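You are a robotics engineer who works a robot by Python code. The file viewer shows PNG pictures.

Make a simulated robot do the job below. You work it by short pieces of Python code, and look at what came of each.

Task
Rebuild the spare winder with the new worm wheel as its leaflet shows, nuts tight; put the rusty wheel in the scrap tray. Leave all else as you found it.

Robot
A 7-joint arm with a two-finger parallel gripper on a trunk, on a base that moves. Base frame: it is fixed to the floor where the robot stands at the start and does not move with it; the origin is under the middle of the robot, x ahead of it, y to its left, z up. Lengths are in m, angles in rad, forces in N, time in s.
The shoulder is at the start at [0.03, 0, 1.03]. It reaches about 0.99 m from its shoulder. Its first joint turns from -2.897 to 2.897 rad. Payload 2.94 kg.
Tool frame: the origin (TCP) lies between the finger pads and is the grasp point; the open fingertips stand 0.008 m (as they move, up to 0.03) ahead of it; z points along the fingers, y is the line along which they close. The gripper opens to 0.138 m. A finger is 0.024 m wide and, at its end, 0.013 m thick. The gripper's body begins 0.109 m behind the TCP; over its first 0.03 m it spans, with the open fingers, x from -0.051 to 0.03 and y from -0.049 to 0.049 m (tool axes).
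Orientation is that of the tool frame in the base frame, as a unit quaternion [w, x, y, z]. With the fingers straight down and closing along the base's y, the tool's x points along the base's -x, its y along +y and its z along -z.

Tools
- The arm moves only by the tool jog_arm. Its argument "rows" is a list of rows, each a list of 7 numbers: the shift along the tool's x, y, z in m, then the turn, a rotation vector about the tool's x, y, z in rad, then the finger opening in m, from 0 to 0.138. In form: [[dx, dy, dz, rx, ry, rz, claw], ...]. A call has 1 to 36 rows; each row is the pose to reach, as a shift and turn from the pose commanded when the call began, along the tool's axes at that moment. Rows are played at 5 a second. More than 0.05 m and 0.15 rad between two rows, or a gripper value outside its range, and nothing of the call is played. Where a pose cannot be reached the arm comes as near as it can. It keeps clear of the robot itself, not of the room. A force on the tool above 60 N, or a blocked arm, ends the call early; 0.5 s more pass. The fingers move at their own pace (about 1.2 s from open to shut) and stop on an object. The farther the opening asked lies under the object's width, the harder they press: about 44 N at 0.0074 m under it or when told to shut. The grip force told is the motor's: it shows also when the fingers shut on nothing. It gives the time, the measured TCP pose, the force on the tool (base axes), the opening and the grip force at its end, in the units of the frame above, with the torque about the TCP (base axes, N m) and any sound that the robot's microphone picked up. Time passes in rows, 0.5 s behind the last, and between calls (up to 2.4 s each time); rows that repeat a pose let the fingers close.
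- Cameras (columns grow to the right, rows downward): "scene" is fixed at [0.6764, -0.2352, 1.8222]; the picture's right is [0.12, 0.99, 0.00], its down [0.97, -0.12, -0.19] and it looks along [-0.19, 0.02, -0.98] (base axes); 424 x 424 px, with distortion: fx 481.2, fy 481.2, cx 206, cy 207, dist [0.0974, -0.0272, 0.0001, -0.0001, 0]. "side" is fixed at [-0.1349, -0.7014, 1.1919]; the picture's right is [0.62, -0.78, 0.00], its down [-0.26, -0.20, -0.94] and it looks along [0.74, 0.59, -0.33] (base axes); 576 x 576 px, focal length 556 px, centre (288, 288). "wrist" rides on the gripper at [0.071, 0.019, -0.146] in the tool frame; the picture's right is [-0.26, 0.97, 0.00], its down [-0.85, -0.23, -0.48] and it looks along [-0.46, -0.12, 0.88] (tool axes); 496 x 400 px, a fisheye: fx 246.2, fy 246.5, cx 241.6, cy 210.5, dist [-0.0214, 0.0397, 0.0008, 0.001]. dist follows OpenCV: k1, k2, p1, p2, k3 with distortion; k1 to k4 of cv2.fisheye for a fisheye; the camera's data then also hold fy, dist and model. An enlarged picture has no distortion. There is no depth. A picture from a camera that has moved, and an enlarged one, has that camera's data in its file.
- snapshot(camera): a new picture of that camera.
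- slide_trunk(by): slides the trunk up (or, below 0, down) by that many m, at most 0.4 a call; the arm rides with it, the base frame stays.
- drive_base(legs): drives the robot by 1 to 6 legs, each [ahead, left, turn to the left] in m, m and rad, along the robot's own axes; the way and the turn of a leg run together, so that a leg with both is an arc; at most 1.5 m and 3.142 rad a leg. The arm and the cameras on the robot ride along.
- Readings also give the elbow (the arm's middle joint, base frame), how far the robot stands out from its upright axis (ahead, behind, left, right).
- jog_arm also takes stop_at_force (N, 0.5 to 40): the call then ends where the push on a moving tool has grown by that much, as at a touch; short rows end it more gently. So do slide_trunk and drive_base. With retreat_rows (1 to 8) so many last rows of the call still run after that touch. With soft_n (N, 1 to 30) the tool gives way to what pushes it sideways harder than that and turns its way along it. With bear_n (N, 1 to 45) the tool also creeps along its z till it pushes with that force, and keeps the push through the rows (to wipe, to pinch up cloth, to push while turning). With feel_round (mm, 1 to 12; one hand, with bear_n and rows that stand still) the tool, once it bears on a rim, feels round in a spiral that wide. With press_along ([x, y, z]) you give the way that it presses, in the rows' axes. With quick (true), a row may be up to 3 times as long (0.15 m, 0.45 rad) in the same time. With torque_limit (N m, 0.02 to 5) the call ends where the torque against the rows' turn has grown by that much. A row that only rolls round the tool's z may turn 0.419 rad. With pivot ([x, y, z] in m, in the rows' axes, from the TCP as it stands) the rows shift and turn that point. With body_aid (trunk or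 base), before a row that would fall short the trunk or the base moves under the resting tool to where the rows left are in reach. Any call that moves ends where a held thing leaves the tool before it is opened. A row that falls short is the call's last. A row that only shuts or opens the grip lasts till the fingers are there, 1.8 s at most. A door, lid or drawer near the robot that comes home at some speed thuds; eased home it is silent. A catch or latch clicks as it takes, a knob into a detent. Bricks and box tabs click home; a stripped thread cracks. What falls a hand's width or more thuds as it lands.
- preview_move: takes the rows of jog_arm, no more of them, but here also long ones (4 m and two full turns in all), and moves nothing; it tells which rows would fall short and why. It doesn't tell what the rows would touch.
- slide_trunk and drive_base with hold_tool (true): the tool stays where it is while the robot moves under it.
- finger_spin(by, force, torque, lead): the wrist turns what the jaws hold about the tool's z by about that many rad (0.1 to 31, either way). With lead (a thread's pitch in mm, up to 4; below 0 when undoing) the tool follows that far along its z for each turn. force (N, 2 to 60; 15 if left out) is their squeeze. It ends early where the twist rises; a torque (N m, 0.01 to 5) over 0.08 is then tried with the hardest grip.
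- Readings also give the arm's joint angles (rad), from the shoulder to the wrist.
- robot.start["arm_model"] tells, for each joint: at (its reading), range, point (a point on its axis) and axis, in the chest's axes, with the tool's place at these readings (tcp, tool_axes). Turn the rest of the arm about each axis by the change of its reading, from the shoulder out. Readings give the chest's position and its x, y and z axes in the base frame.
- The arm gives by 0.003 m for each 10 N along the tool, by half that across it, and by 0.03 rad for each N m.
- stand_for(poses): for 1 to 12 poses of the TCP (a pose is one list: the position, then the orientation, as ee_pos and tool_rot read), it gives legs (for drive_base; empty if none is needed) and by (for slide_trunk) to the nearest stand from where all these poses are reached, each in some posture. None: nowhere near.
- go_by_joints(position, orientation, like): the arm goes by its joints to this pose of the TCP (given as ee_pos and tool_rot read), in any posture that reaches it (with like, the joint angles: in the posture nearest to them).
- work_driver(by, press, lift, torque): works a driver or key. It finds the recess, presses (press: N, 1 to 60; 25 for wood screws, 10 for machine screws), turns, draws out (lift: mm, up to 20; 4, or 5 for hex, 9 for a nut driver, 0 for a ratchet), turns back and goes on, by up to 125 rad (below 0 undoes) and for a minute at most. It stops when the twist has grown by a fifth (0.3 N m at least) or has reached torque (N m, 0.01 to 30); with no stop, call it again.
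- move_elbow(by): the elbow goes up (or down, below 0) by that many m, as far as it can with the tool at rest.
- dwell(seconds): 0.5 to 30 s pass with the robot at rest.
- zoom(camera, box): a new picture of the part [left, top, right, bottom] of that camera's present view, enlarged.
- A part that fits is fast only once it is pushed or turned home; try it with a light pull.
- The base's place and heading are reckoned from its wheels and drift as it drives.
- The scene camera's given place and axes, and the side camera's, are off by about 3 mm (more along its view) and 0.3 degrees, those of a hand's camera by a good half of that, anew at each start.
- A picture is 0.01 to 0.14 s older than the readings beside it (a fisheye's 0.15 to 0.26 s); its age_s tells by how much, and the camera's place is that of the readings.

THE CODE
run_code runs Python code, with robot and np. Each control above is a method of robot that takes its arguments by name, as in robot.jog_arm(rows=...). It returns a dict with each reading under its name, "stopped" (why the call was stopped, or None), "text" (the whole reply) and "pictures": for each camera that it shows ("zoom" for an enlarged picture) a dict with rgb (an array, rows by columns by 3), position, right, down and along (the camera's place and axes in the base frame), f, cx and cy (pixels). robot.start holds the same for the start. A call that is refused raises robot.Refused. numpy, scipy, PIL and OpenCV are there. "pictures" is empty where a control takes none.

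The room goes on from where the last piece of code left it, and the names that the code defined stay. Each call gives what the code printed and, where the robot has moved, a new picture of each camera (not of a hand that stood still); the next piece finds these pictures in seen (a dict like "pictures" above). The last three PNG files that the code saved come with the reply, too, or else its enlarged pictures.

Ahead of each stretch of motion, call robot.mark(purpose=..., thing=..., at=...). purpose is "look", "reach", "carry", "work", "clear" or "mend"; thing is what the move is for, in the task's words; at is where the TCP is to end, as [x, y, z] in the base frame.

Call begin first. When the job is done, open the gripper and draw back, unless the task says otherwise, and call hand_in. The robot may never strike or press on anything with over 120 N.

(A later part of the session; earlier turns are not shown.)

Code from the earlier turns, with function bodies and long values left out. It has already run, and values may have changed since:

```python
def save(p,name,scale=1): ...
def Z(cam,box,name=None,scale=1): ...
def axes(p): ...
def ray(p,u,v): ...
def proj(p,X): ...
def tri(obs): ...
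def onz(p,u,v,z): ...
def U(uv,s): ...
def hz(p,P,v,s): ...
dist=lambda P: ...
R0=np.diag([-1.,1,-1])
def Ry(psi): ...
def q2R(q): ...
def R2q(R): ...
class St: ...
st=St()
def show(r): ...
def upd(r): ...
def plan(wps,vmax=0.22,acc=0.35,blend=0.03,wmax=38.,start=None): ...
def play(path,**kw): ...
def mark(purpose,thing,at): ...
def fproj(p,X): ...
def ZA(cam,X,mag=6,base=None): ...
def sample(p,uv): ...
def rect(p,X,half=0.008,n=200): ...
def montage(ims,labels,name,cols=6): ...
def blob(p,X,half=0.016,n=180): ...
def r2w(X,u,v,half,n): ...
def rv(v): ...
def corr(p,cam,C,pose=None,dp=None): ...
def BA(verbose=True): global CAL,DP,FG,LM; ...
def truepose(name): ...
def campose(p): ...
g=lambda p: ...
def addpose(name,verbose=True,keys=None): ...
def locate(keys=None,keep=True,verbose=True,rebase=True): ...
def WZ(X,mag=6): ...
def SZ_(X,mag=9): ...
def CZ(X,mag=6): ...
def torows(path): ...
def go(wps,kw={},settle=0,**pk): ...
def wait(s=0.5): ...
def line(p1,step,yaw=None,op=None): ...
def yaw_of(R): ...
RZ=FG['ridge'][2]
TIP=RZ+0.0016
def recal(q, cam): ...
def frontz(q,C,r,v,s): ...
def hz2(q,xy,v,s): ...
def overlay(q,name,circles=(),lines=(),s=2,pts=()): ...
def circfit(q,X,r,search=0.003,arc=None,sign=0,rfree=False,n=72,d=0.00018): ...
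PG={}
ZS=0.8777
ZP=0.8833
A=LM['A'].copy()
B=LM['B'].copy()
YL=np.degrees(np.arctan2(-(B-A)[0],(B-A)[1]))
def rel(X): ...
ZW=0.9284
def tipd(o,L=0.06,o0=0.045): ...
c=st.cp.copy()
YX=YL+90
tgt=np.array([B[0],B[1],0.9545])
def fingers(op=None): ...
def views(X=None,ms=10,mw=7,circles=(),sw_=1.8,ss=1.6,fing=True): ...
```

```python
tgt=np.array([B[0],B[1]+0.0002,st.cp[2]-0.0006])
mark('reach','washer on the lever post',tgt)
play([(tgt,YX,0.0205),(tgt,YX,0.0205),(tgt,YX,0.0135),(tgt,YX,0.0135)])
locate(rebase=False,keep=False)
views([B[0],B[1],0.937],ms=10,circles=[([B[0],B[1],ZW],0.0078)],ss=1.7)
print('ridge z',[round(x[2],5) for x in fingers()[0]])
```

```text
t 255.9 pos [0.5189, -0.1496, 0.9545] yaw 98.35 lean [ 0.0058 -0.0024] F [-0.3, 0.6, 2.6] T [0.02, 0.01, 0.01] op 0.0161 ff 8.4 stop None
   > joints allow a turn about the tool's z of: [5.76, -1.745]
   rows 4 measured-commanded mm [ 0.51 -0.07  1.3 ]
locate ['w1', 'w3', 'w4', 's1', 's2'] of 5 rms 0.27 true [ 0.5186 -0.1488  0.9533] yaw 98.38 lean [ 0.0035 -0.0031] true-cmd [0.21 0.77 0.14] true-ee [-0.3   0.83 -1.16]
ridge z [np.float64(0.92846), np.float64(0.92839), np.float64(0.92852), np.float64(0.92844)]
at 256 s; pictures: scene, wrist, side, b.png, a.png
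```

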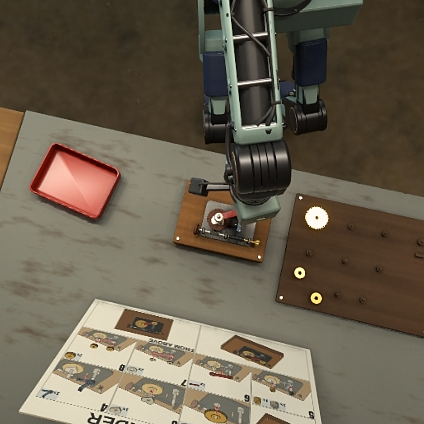

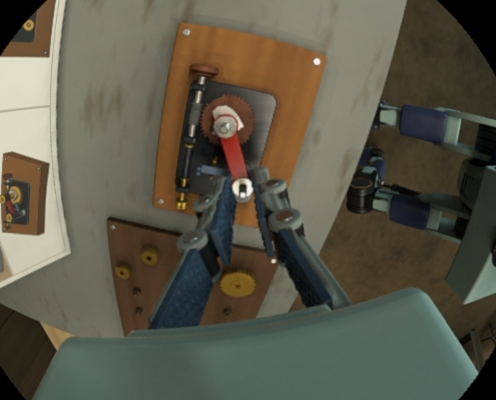

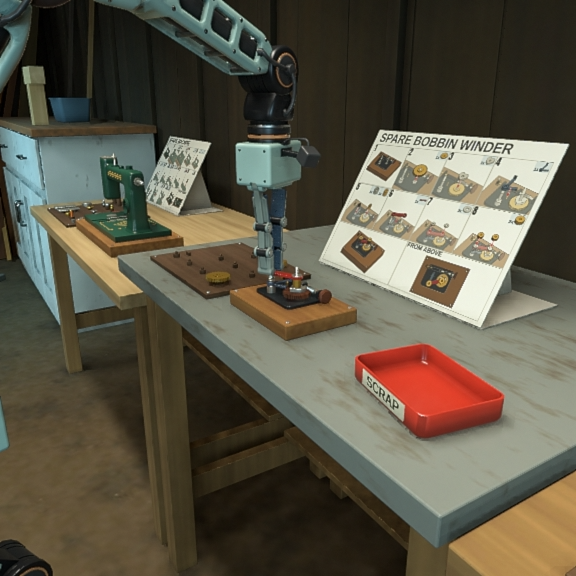

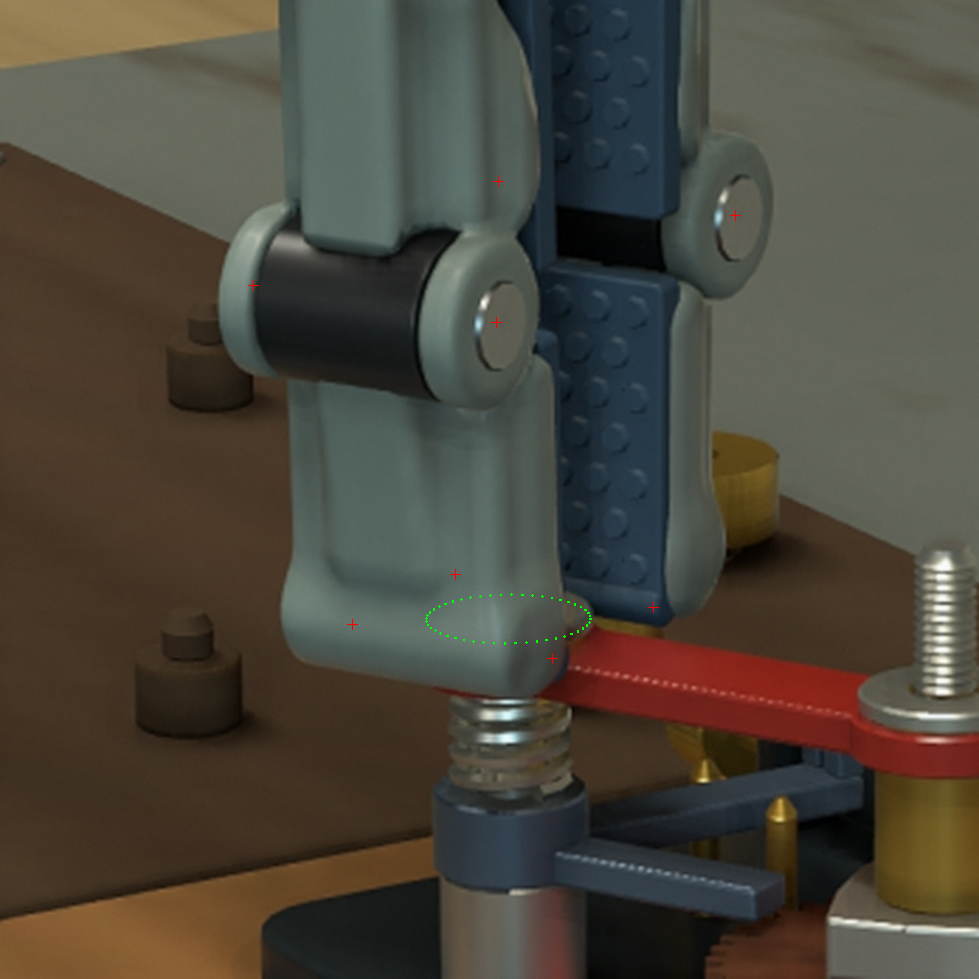

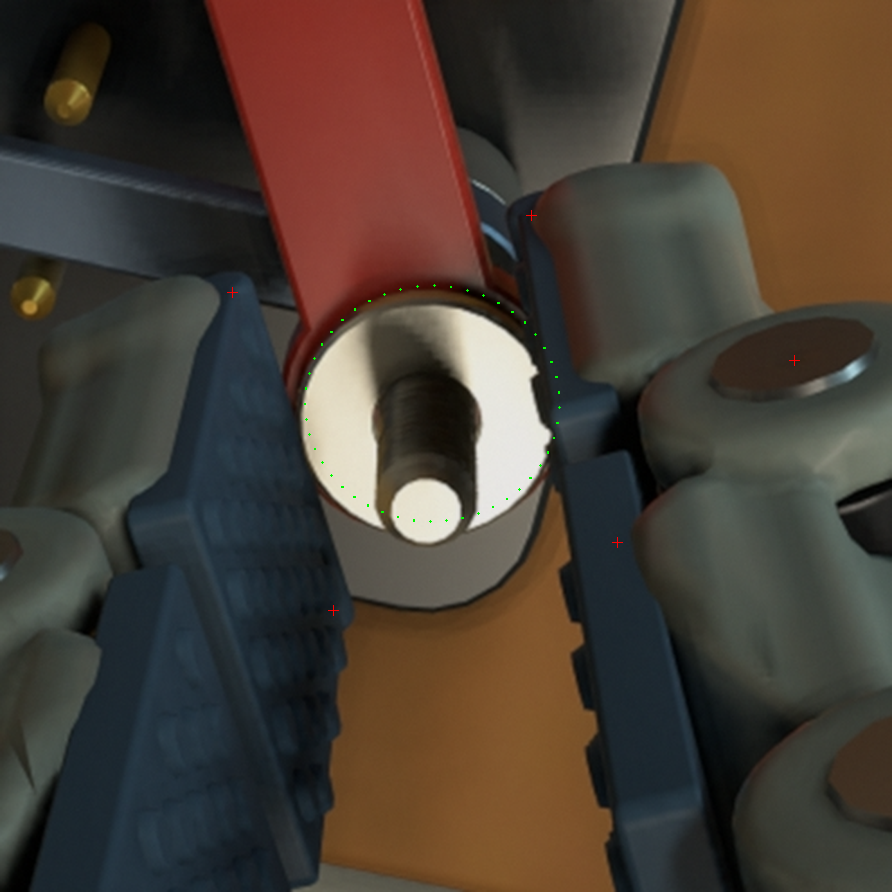

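```python
c=st.cp.copy()
mark('carry','washer from the lever post',c+[0,0,0.006])
play([(c+[0,0,dz],YX,0.0135) for dz in(0.001,0.0025,0.0045,0.006,0.006)])
locate(rebase=False,keep=False)
views([B[0],B[1],0.937],ms=10,circles=[([B[0],B[1],ZW+st.P[2]-0.9533],0.0078)],ss=1.7)
```

```text
t 257.0 pos [0.5183, -0.1493, 0.9596] yaw 98.35 lean [ 0.0058 -0.0024] F [-0.9, 0.8, -0.5] T [0.02, -0.02, -0.04] op 0.0161 ff 8.5 stop None
   > joints allow a turn about the tool's z of: [5.061, -1.745]
   rows 5 measured-commanded mm [-0.09  0.23  0.4 ]
locate ['w1', 'w3', 'w4', 's2'] of 4 rms 0.24 true [ 0.5186 -0.149   0.9581] yaw 98.35 lean [ 0.0013 -0.0011] true-cmd [ 0.18  0.5  -1.13] true-ee [ 0.27  0.27 -1.52]
at 257 s; pictures: scene, wrist, side, b.png, a.png
```

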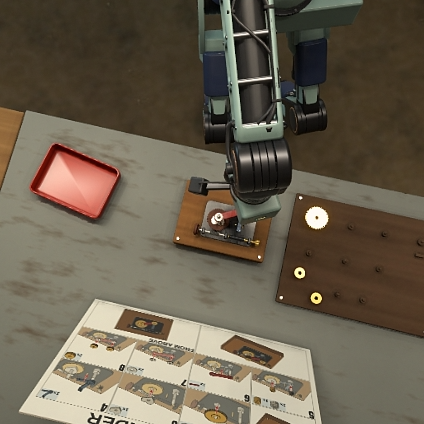

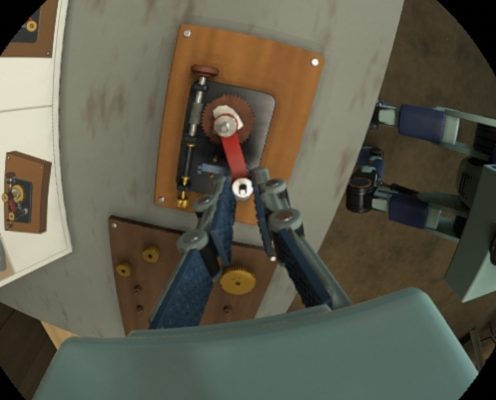

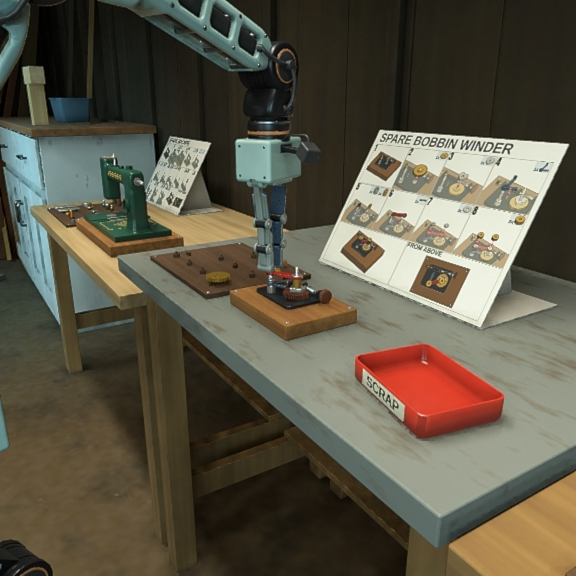

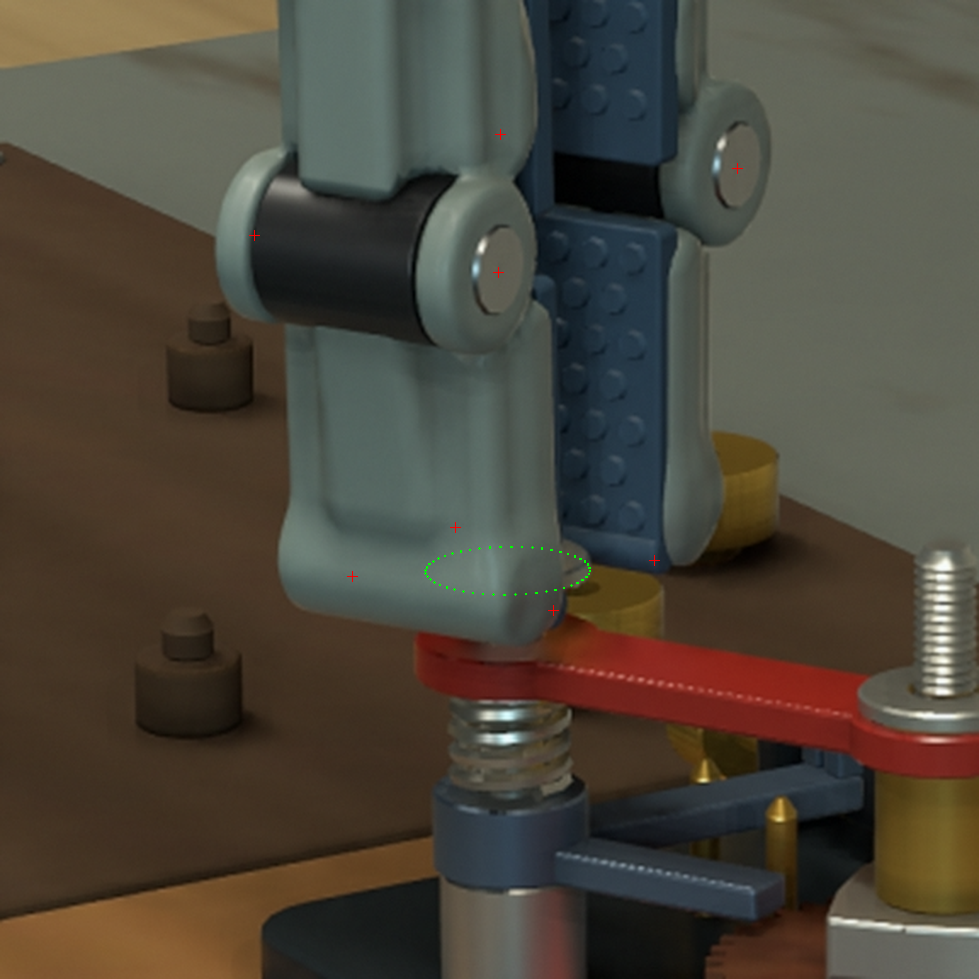

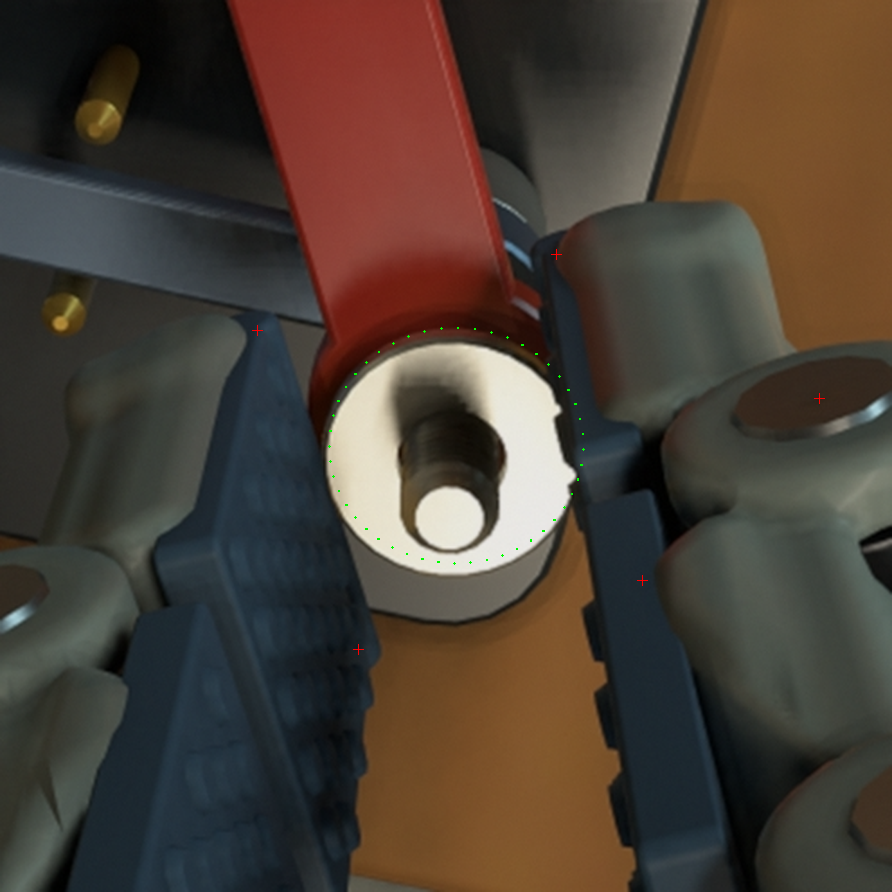

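```python
def toolcam(mag=7,X=(0,0,0.024)):
    """enlarged wrist picture with its camera in a frame fixed to the tool (z up, origin at the TCP, yaw 0)"""
    base=robot.snapshot(camera='wrist')['pictures']['wrist'];P,R=campose(base)
    p=ZA('wrist',P+R@np.array(X),mag,base=base);q=corr(p,'w',CAL,(P,R));M=R0@R.T
    q.update(position=M@(q['position']-P),right=M@q['right'],down=M@q['down'],along=M@q['along']);return q
def held(r,depth,arc=None,sign=0,rfree=False,search=0.002,name=None,c0=(0,0)):
    q=toolcam();c,r_,s_=circfit(q,[c0[0],c0[1],-depth],r,search,arc=arc,sign=sign,rfree=rfree)
    if name: overlay(q,name,[(c,r_)],s=1.6)
    st.h=R0@c;print('held centre in the tool, mm',np.round(st.h*1000,2),'r',round(r_*1000,2));return st.h
h=held(0.0078,0.0250,sign=1,rfree=True,arc=[(-70,70),(130,250)],name='c.png')
def over(X,h,yaw,z): 
    v=Ry(yaw)@h;return np.array([X[0]-v[0],X[1]-v[1],z])
tgt=over(PG['q2'],h,YX,ZP+0.0016+0.025+0.003)
mark('carry','washer from the lever post',tgt)
c=st.cp.copy()
go([([c[0],c[1],0.990],YX,0.0135,0.05),([tgt[0],tgt[1],0.965],YX,0.0135),(tgt,YX,0.0135,0.08)],blend=[0.015,0.03],settle=3)
locate()
h=held(0.0078,0.0250,sign=1,arc=[(-70,70),(130,250)])
print('peg - washer',np.round((PG['q2']-st.P-st.RT@h)*1000,2))
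views(PG['q2']+[0,0,0.004],circles=[(PG['q2'],0.0016),(st.P+st.RT@h,0.0078,(255,0,0))])
```

```text
held centre in the tool, mm [-0.2 -0.2 25. ] r 7.7
t 260.1 pos [0.6297, 0.0384, 0.9145] yaw 98.35 lean [ 0.0058 -0.0024] F [0.1, -0.2, -0.4] T [-0.01, -0.01, 0.01] op 0.0161 ff 8.5 stop None
   > mean force: [0.34, -0.12, -0.12]
   > joints allow a turn about the tool's z of: [4.887, -1.92]
   rows 15 measured-commanded mm [-1.83  0.09  1.6 ]
locate ['w2', 's1', 's2', 's3'] of 4 rms 0.17 true [0.631  0.0383 0.9141] yaw 98.33 lean [ 0.0045 -0.0011] true-cmd [-0.58 -0.06  1.2 ] true-ee [ 1.25 -0.14 -0.4 ]
held centre in the tool, mm [-0.2 -0.2 25. ] r 7.8
peg - washer [ 0.47  0.08 -5.8 ]
at 260 s; pictures: scene, wrist, side, c.png, b.png, a.png
```

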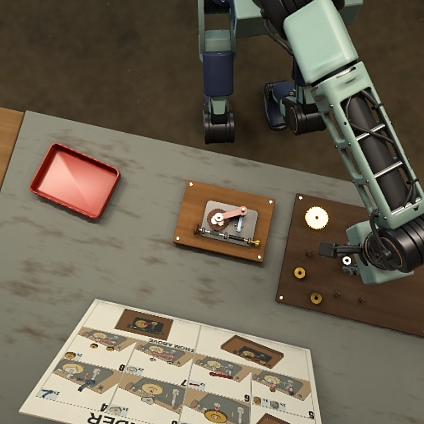

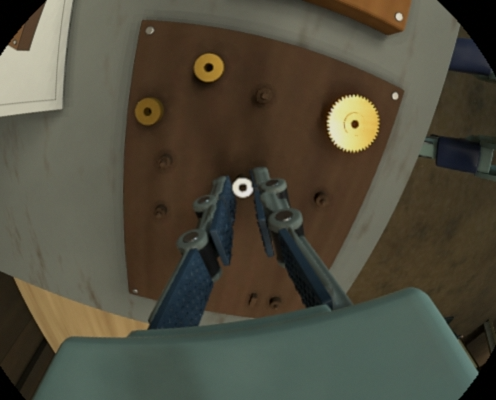

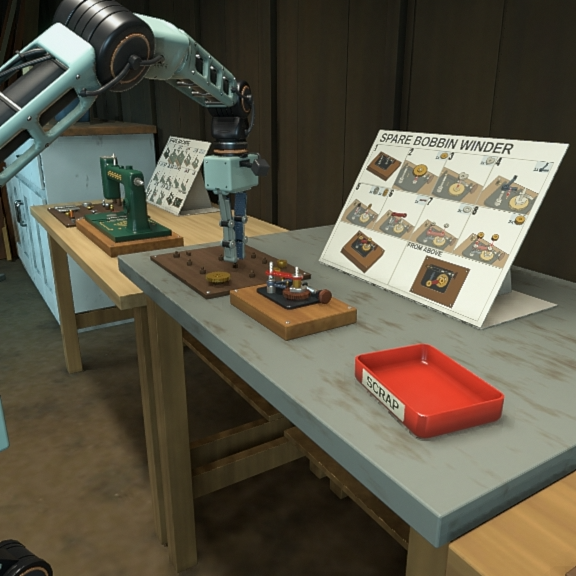

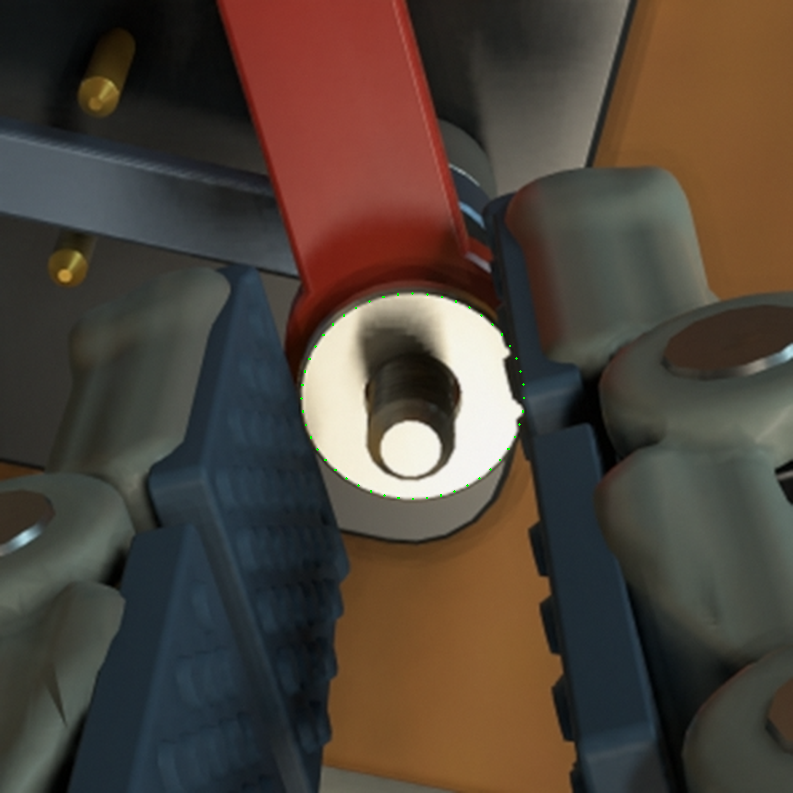

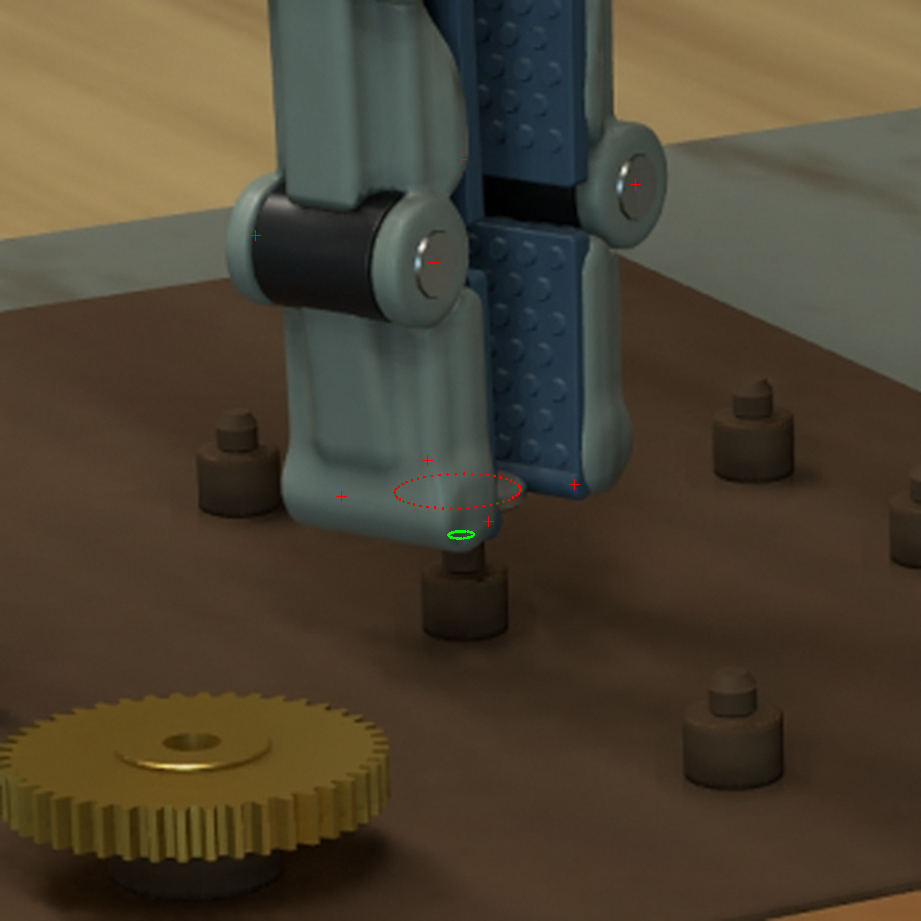

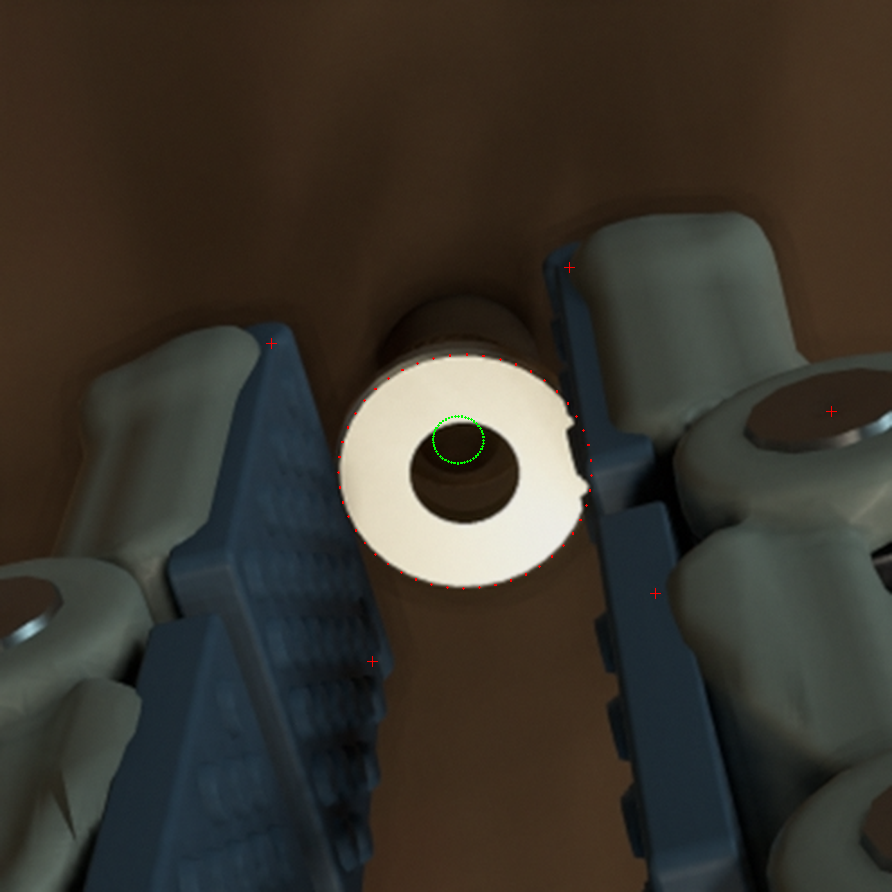

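```python
tgt=over(PG['q2'],h,YX,ZS+0.0016+0.025+0.0003)
mark('carry','washer from the lever post',tgt)
go([(tgt+[0,0,0.007],YX,0.0135),(tgt,YX,0.0135)],vmax=0.02,blend=0.001,settle=1)
locate(rebase=False,keep=False)
views(PG['q2']+[0,0,0.0],circles=[(PG['q2'],0.0016),(st.P+st.RT@h,0.0078,(255,0,0))])
```

```text
t 261.0 pos [0.6317, 0.0392, 0.9059] yaw 98.35 lean [ 0.0058 -0.0024] F [-0.1, 1.7, 2.0] T [0.01, 0.04, -0.02] op 0.0161 ff 8.0 stop None
   > joints allow a turn about the tool's z of: [4.887, -1.92]
   rows 4 measured-commanded mm [0.17 0.89 1.3 ]
locate ['s1', 's2', 's3'] of 3 rms 0.12 true [0.6313 0.0394 0.9064] yaw 98.36 lean [ 0.0042 -0.001 ] true-cmd [-0.26  1.09  1.82] true-ee [-0.43  0.21  0.52]
at 261 s; pictures: scene, wrist, side, b.png, a.png
```

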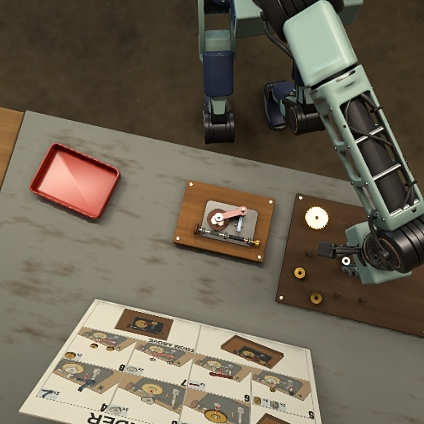

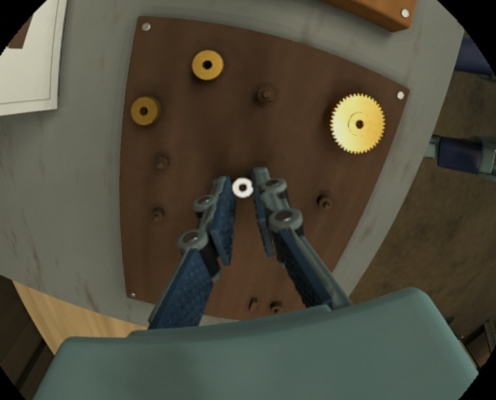

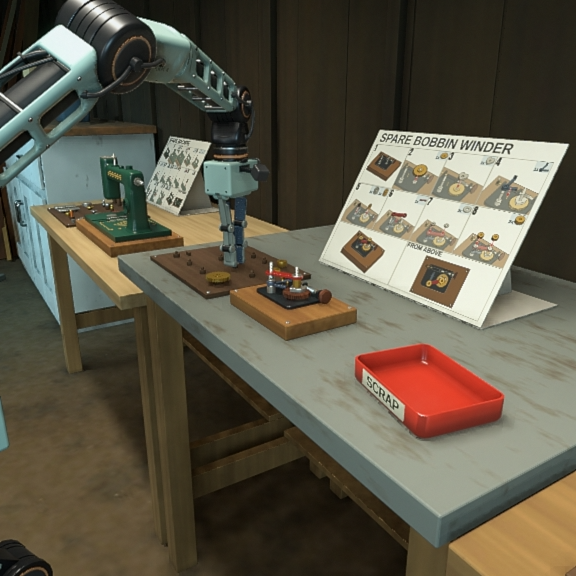

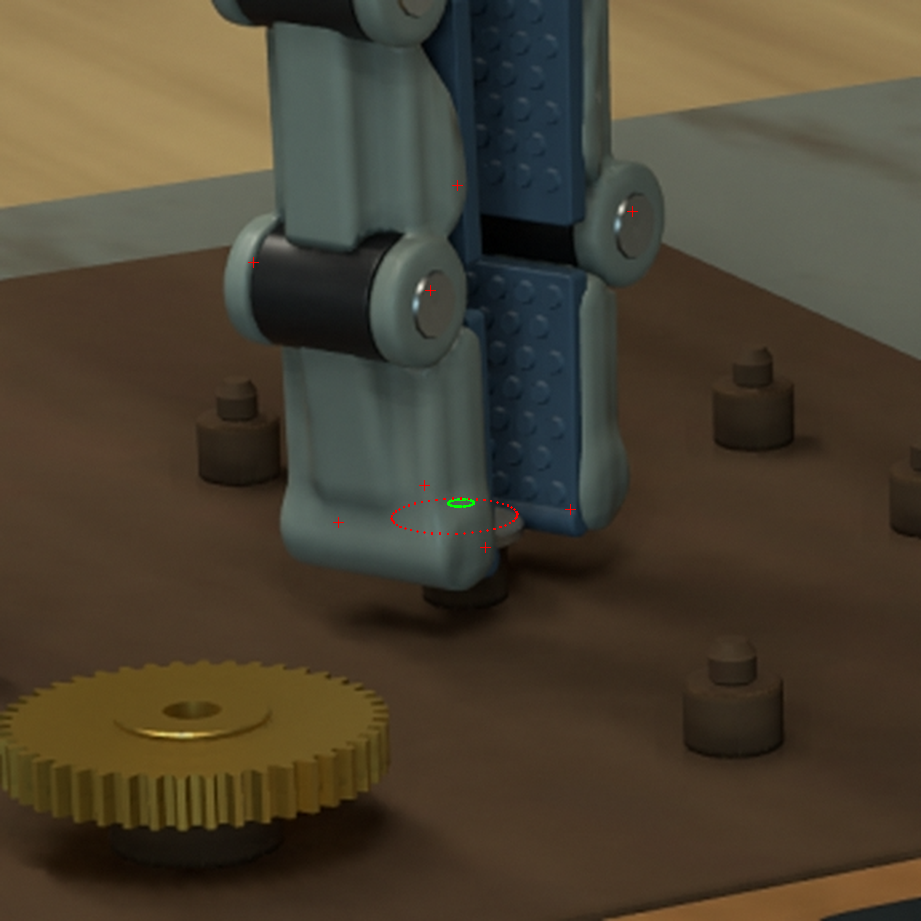

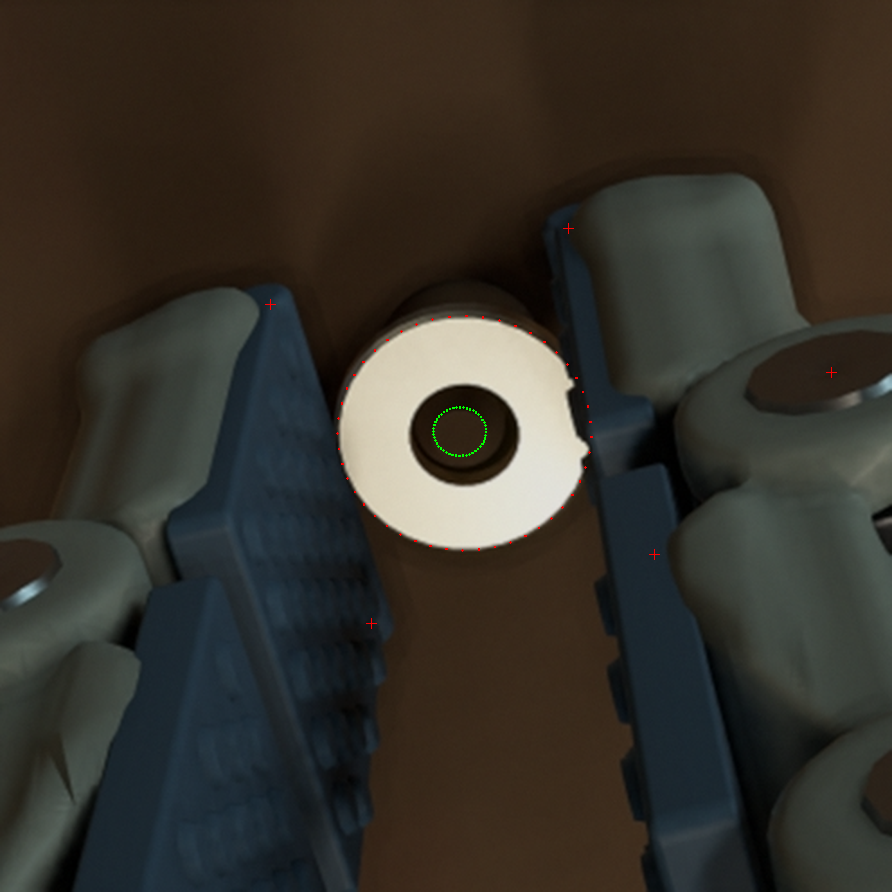

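```python
mark('clear','washer from the lever post',st.cp+[0,0,0.03])
play([(st.cp,YX,0.0215)])
tgt=np.array([A[0],A[1],0.9540])
mark('reach','washer on the wheel post',tgt)
c=st.cp.copy()
go([([c[0],c[1],0.975],YX,0.0215,0.12),([A[0]+0.02,A[1]+0.045,0.992],YX,0.0215),([A[0],A[1],0.990],YX,0.0215,0.12),(tgt+[0,0,0.006],YX,0.0215,0.06),(tgt,YX,0.0215,0.02)],blend=[0.04,0.02,0.012,0.002],settle=3)
locate()
views([A[0],A[1],0.937],ms=10,circles=[([A[0],A[1],ZW],0.0078)],ss=1.7)
print('ridge z',np.round([x[2] for x in fingers()[0]],5),rel([A[0],A[1],ZW]))
save(CZ(PG['q2']),'c.png',1.5)
```

```text
t 261.6 pos [0.6304, 0.0411, 0.9041] yaw 98.44 lean [-0.0069 -0.0019] F [0.6, 0.2, -0.8] T [0.04, -0.02, -0.01] op 0.0215 ff 0.0 stop None
   > mean force: [0.13, 0.88, 1.06]
   > joints allow a turn about the tool's z of: [4.887, -1.92]
   rows 1 measured-commanded mm [-1.13  2.79 -0.5 ]
t 265.1 pos [0.5273, -0.1957, 0.9529] yaw 98.44 lean [0.0013 0.0015] F [0.6, -1.0, 0.2] T [0.0, 0.03, -0.01] op 0.0215 ff 0.0 stop None
   > mean force: [0.08, 0.15, 0.05]
   > joints allow a turn about the tool's z of: [5.236, -1.571]
   rows 17 measured-commanded mm [ 2.1   0.82 -1.1 ]
locate ['w1', 'w2', 'w3', 's1', 's2'] of 5 rms 0.36 true [ 0.5261 -0.1959  0.9522] yaw 98.36 lean [-0.0024  0.0014] true-cmd [ 0.93  0.62 -1.78] true-ee [-1.18 -0.2  -0.68]
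ridge z [0.9267 0.9268 0.9267 0.9267] [-0.87 -0.65  2.11]
at 265 s; pictures: scene, wrist, side, b.png, a.png, c.png
```

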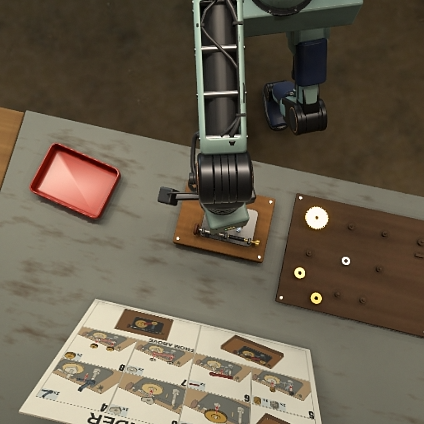

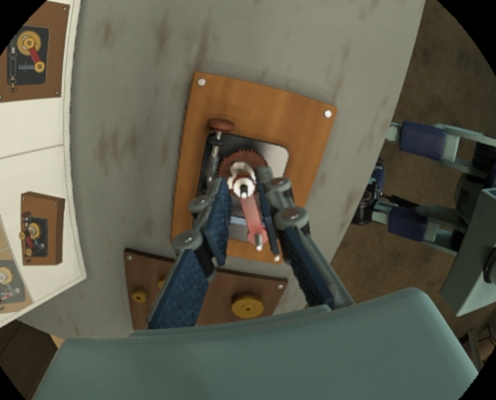

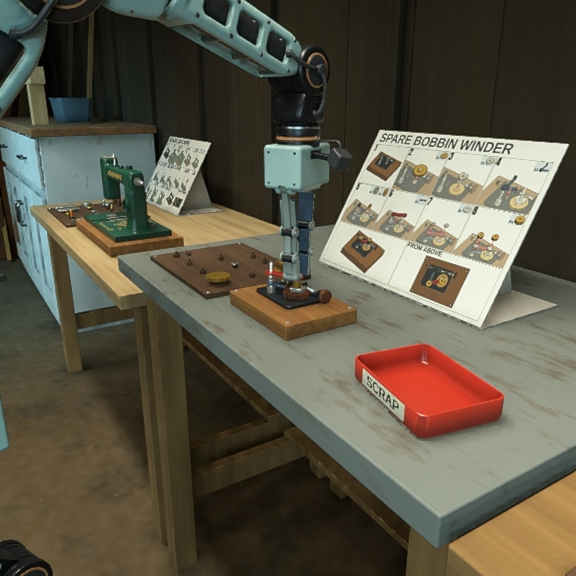

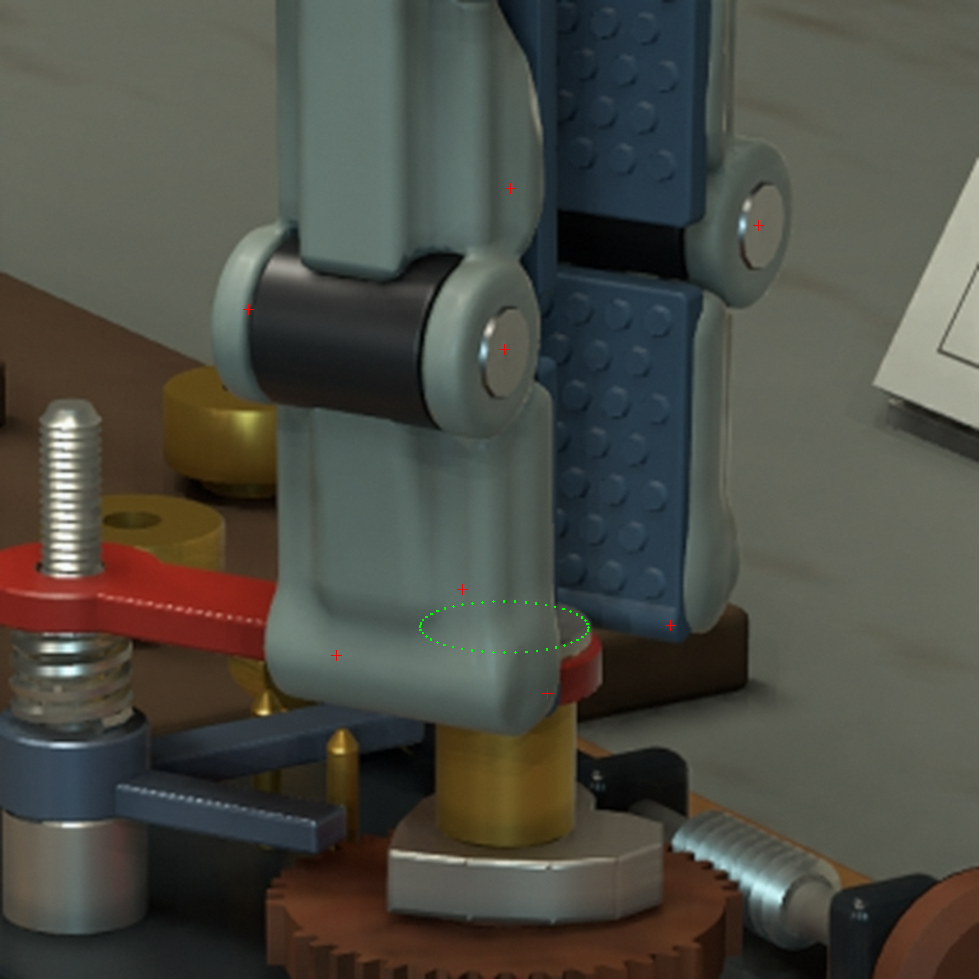

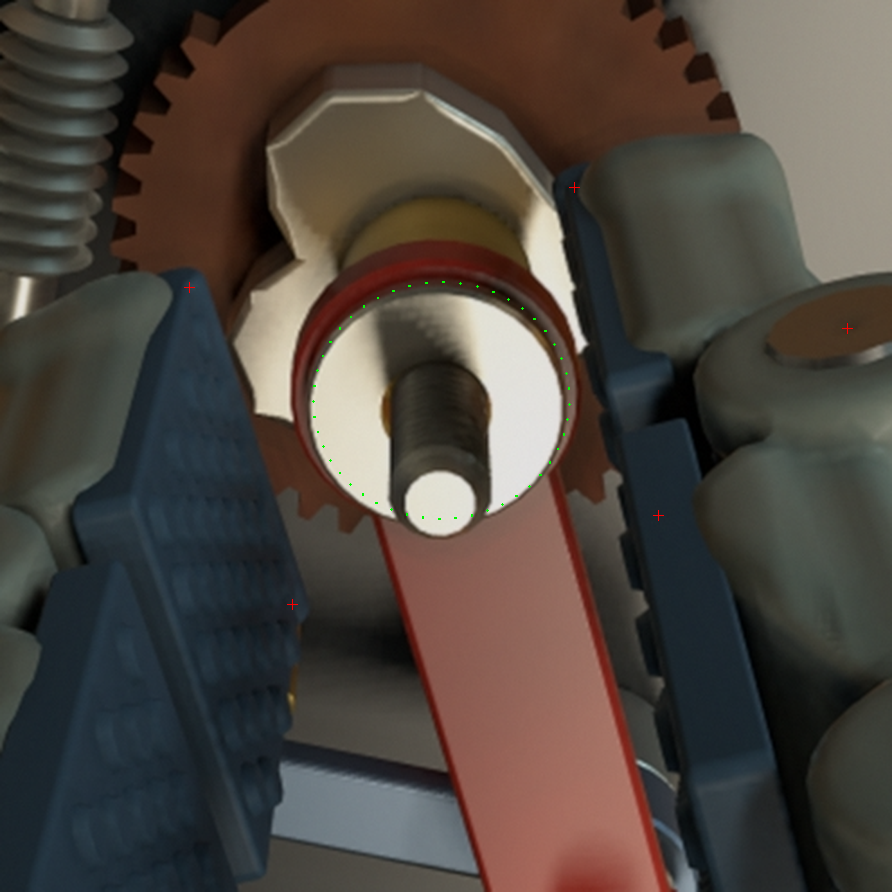

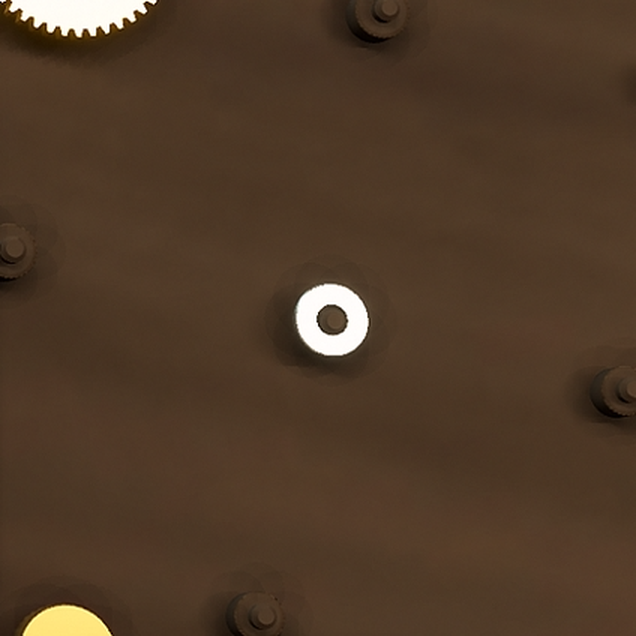

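```python
tgt=np.array([A[0]+0.0002,A[1]+0.0001,0.9533])
mark('reach','washer on the wheel post',tgt)
play([(tgt,YX,0.0215)]*2)
locate(rebase=False,keep=False)
print('ridge z',np.round([x[2] for x in fingers()[0]],5),rel([A[0],A[1],ZW]))
views([A[0],A[1],0.937],ms=10,circles=[([A[0],A[1],ZW],0.0078)],ss=1.7)
```

```text
t 265.7 pos [0.525, -0.1973, 0.9543] yaw 98.44 lean [0.0013 0.0015] F [0.4, 0.3, 0.0] T [0.0, 0.0, 0.04] op 0.0215 ff 0.1 stop None
   > joints allow a turn about the tool's z of: [5.236, -1.571]
   rows 2 measured-commanded mm [-0.4  -0.88  1.  ]
locate ['w1', 'w2', 'w3', 's1', 's2'] of 5 rms 0.27 true [ 0.526  -0.1961  0.9526] yaw 98.36 lean [-0.002   0.0013] true-cmd [ 0.61  0.32 -0.67] true-ee [ 1.01  1.2  -1.67]
ridge z [0.9271 0.9272 0.9271 0.9271] [-0.76 -0.46  1.71]
at 266 s; pictures: scene, wrist, side, b.png, a.png
```

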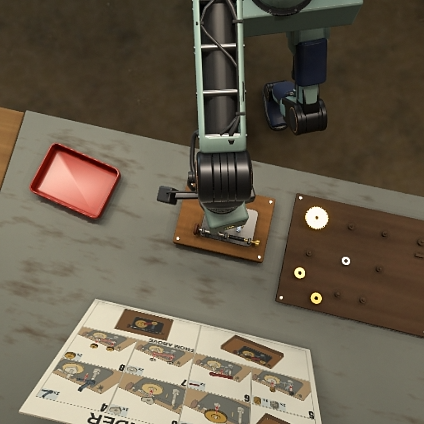

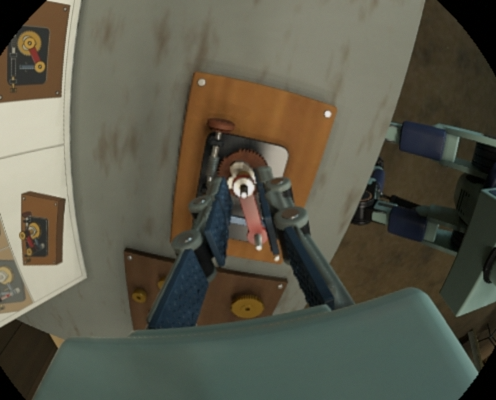

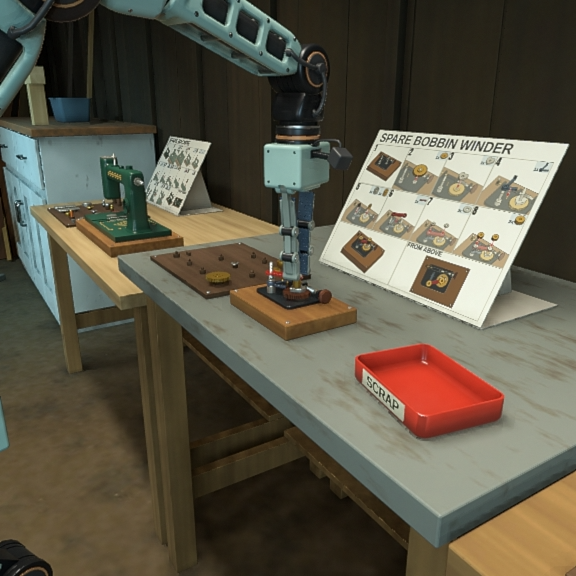

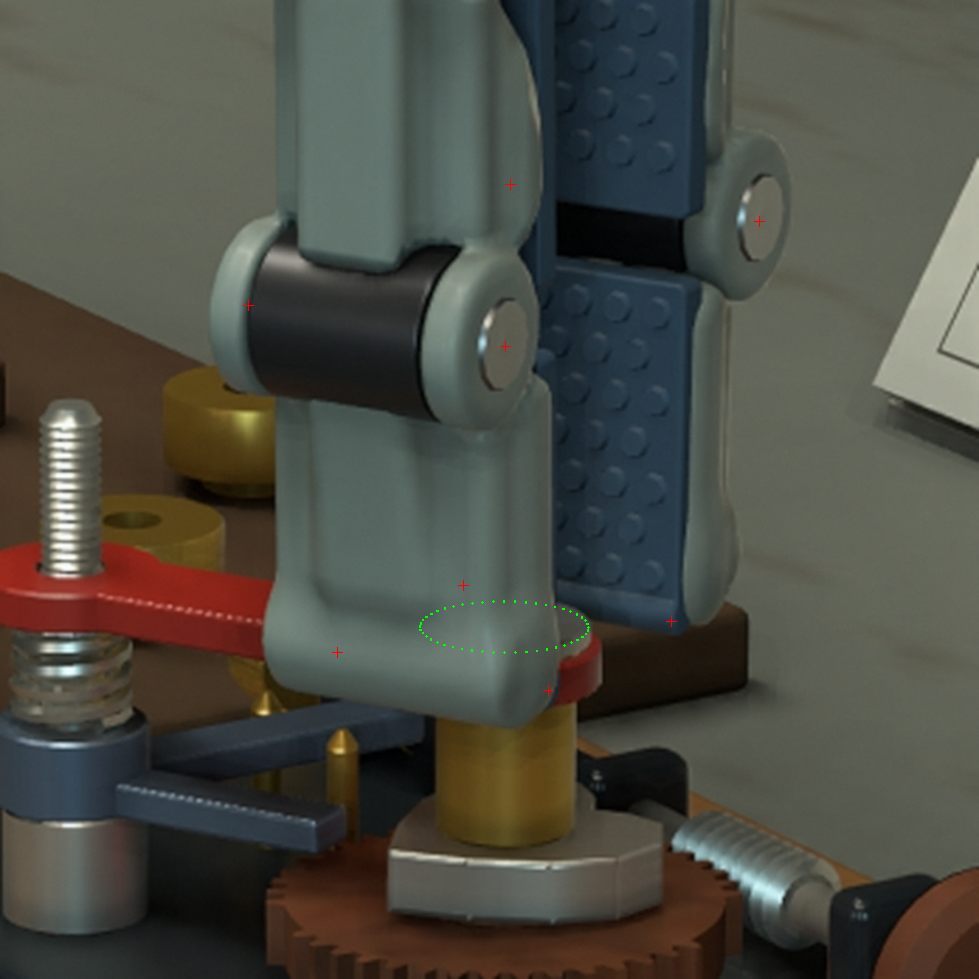

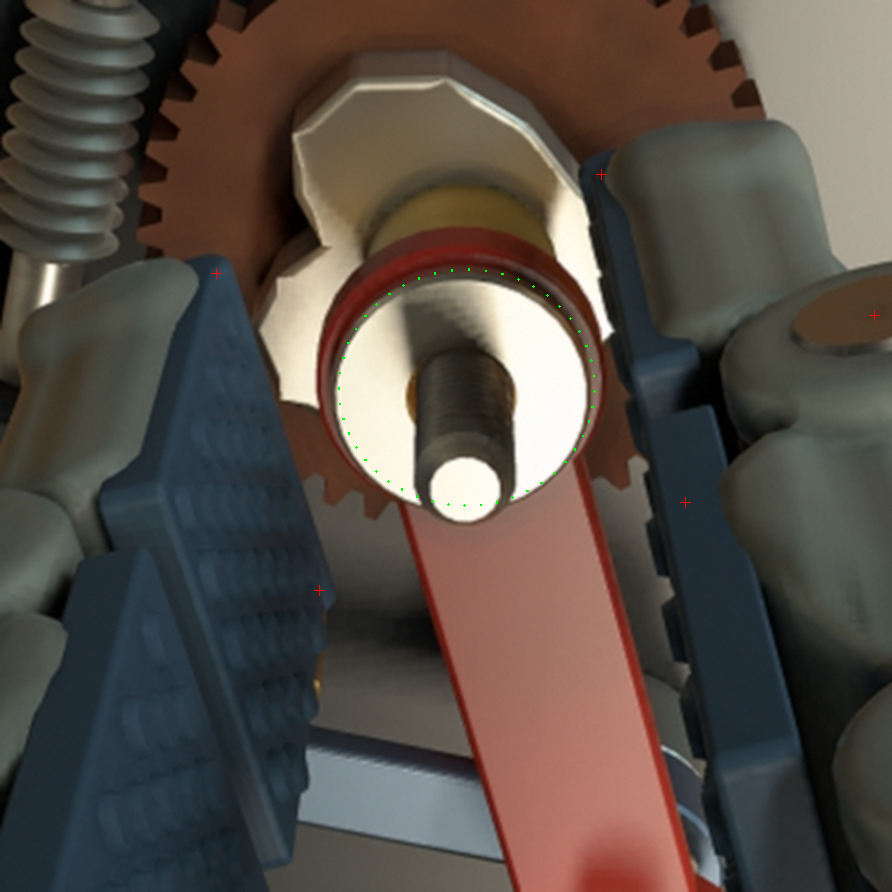

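```python
c=st.cp+[-0.0002,0,0.0003]
play([(c,YX,0.0215),(c,YX,0.0135),(c,YX,0.0135)])
if 0.0155<st.r['opening']<0.0166 and st.r['finger_force']>4:
    mark('carry','washer from the wheel post',c+[0,0,0.006])
    play([(c+[0,0,dz],YX,0.0135) for dz in(0.001,0.0025,0.0045,0.006)])
locate(rebase=False,keep=False)
views([A[0],A[1],0.937],ms=10,ss=1.7,fing=False)
```

```text
t 266.5 pos [0.5251, -0.1972, 0.9544] yaw 98.44 lean [0.0013 0.0015] F [0.4, -0.1, 1.2] T [-0.02, 0.0, 0.01] op 0.016 ff 8.7 stop None
   > mean force: [0.13, -0.13, 0.47]
   > joints allow a turn about the tool's z of: [5.236, -1.571]
   rows 3 measured-commanded mm [-0.1  -0.78  0.8 ]
t 267.6 pos [0.525, -0.1966, 0.9613] yaw 98.44 lean [0.0013 0.0015] F [0.6, 0.0, -0.5] T [-0.02, 0.02, 0.03] op 0.016 ff 8.2 stop None
   > joints allow a turn about the tool's z of: [5.236, -1.571]
   rows 4 measured-commanded mm [-0.2  -0.18  1.7 ]
locate ['w1', 'w3', 's1', 's2'] of 4 rms 0.38 true [ 0.525  -0.1965  0.9588] yaw 98.38 lean [-0.0011  0.0001] true-cmd [-0.2  -0.11 -0.78] true-ee [-0.    0.07 -2.48]
at 268 s; pictures: scene, wrist, side, b.png, a.png
```

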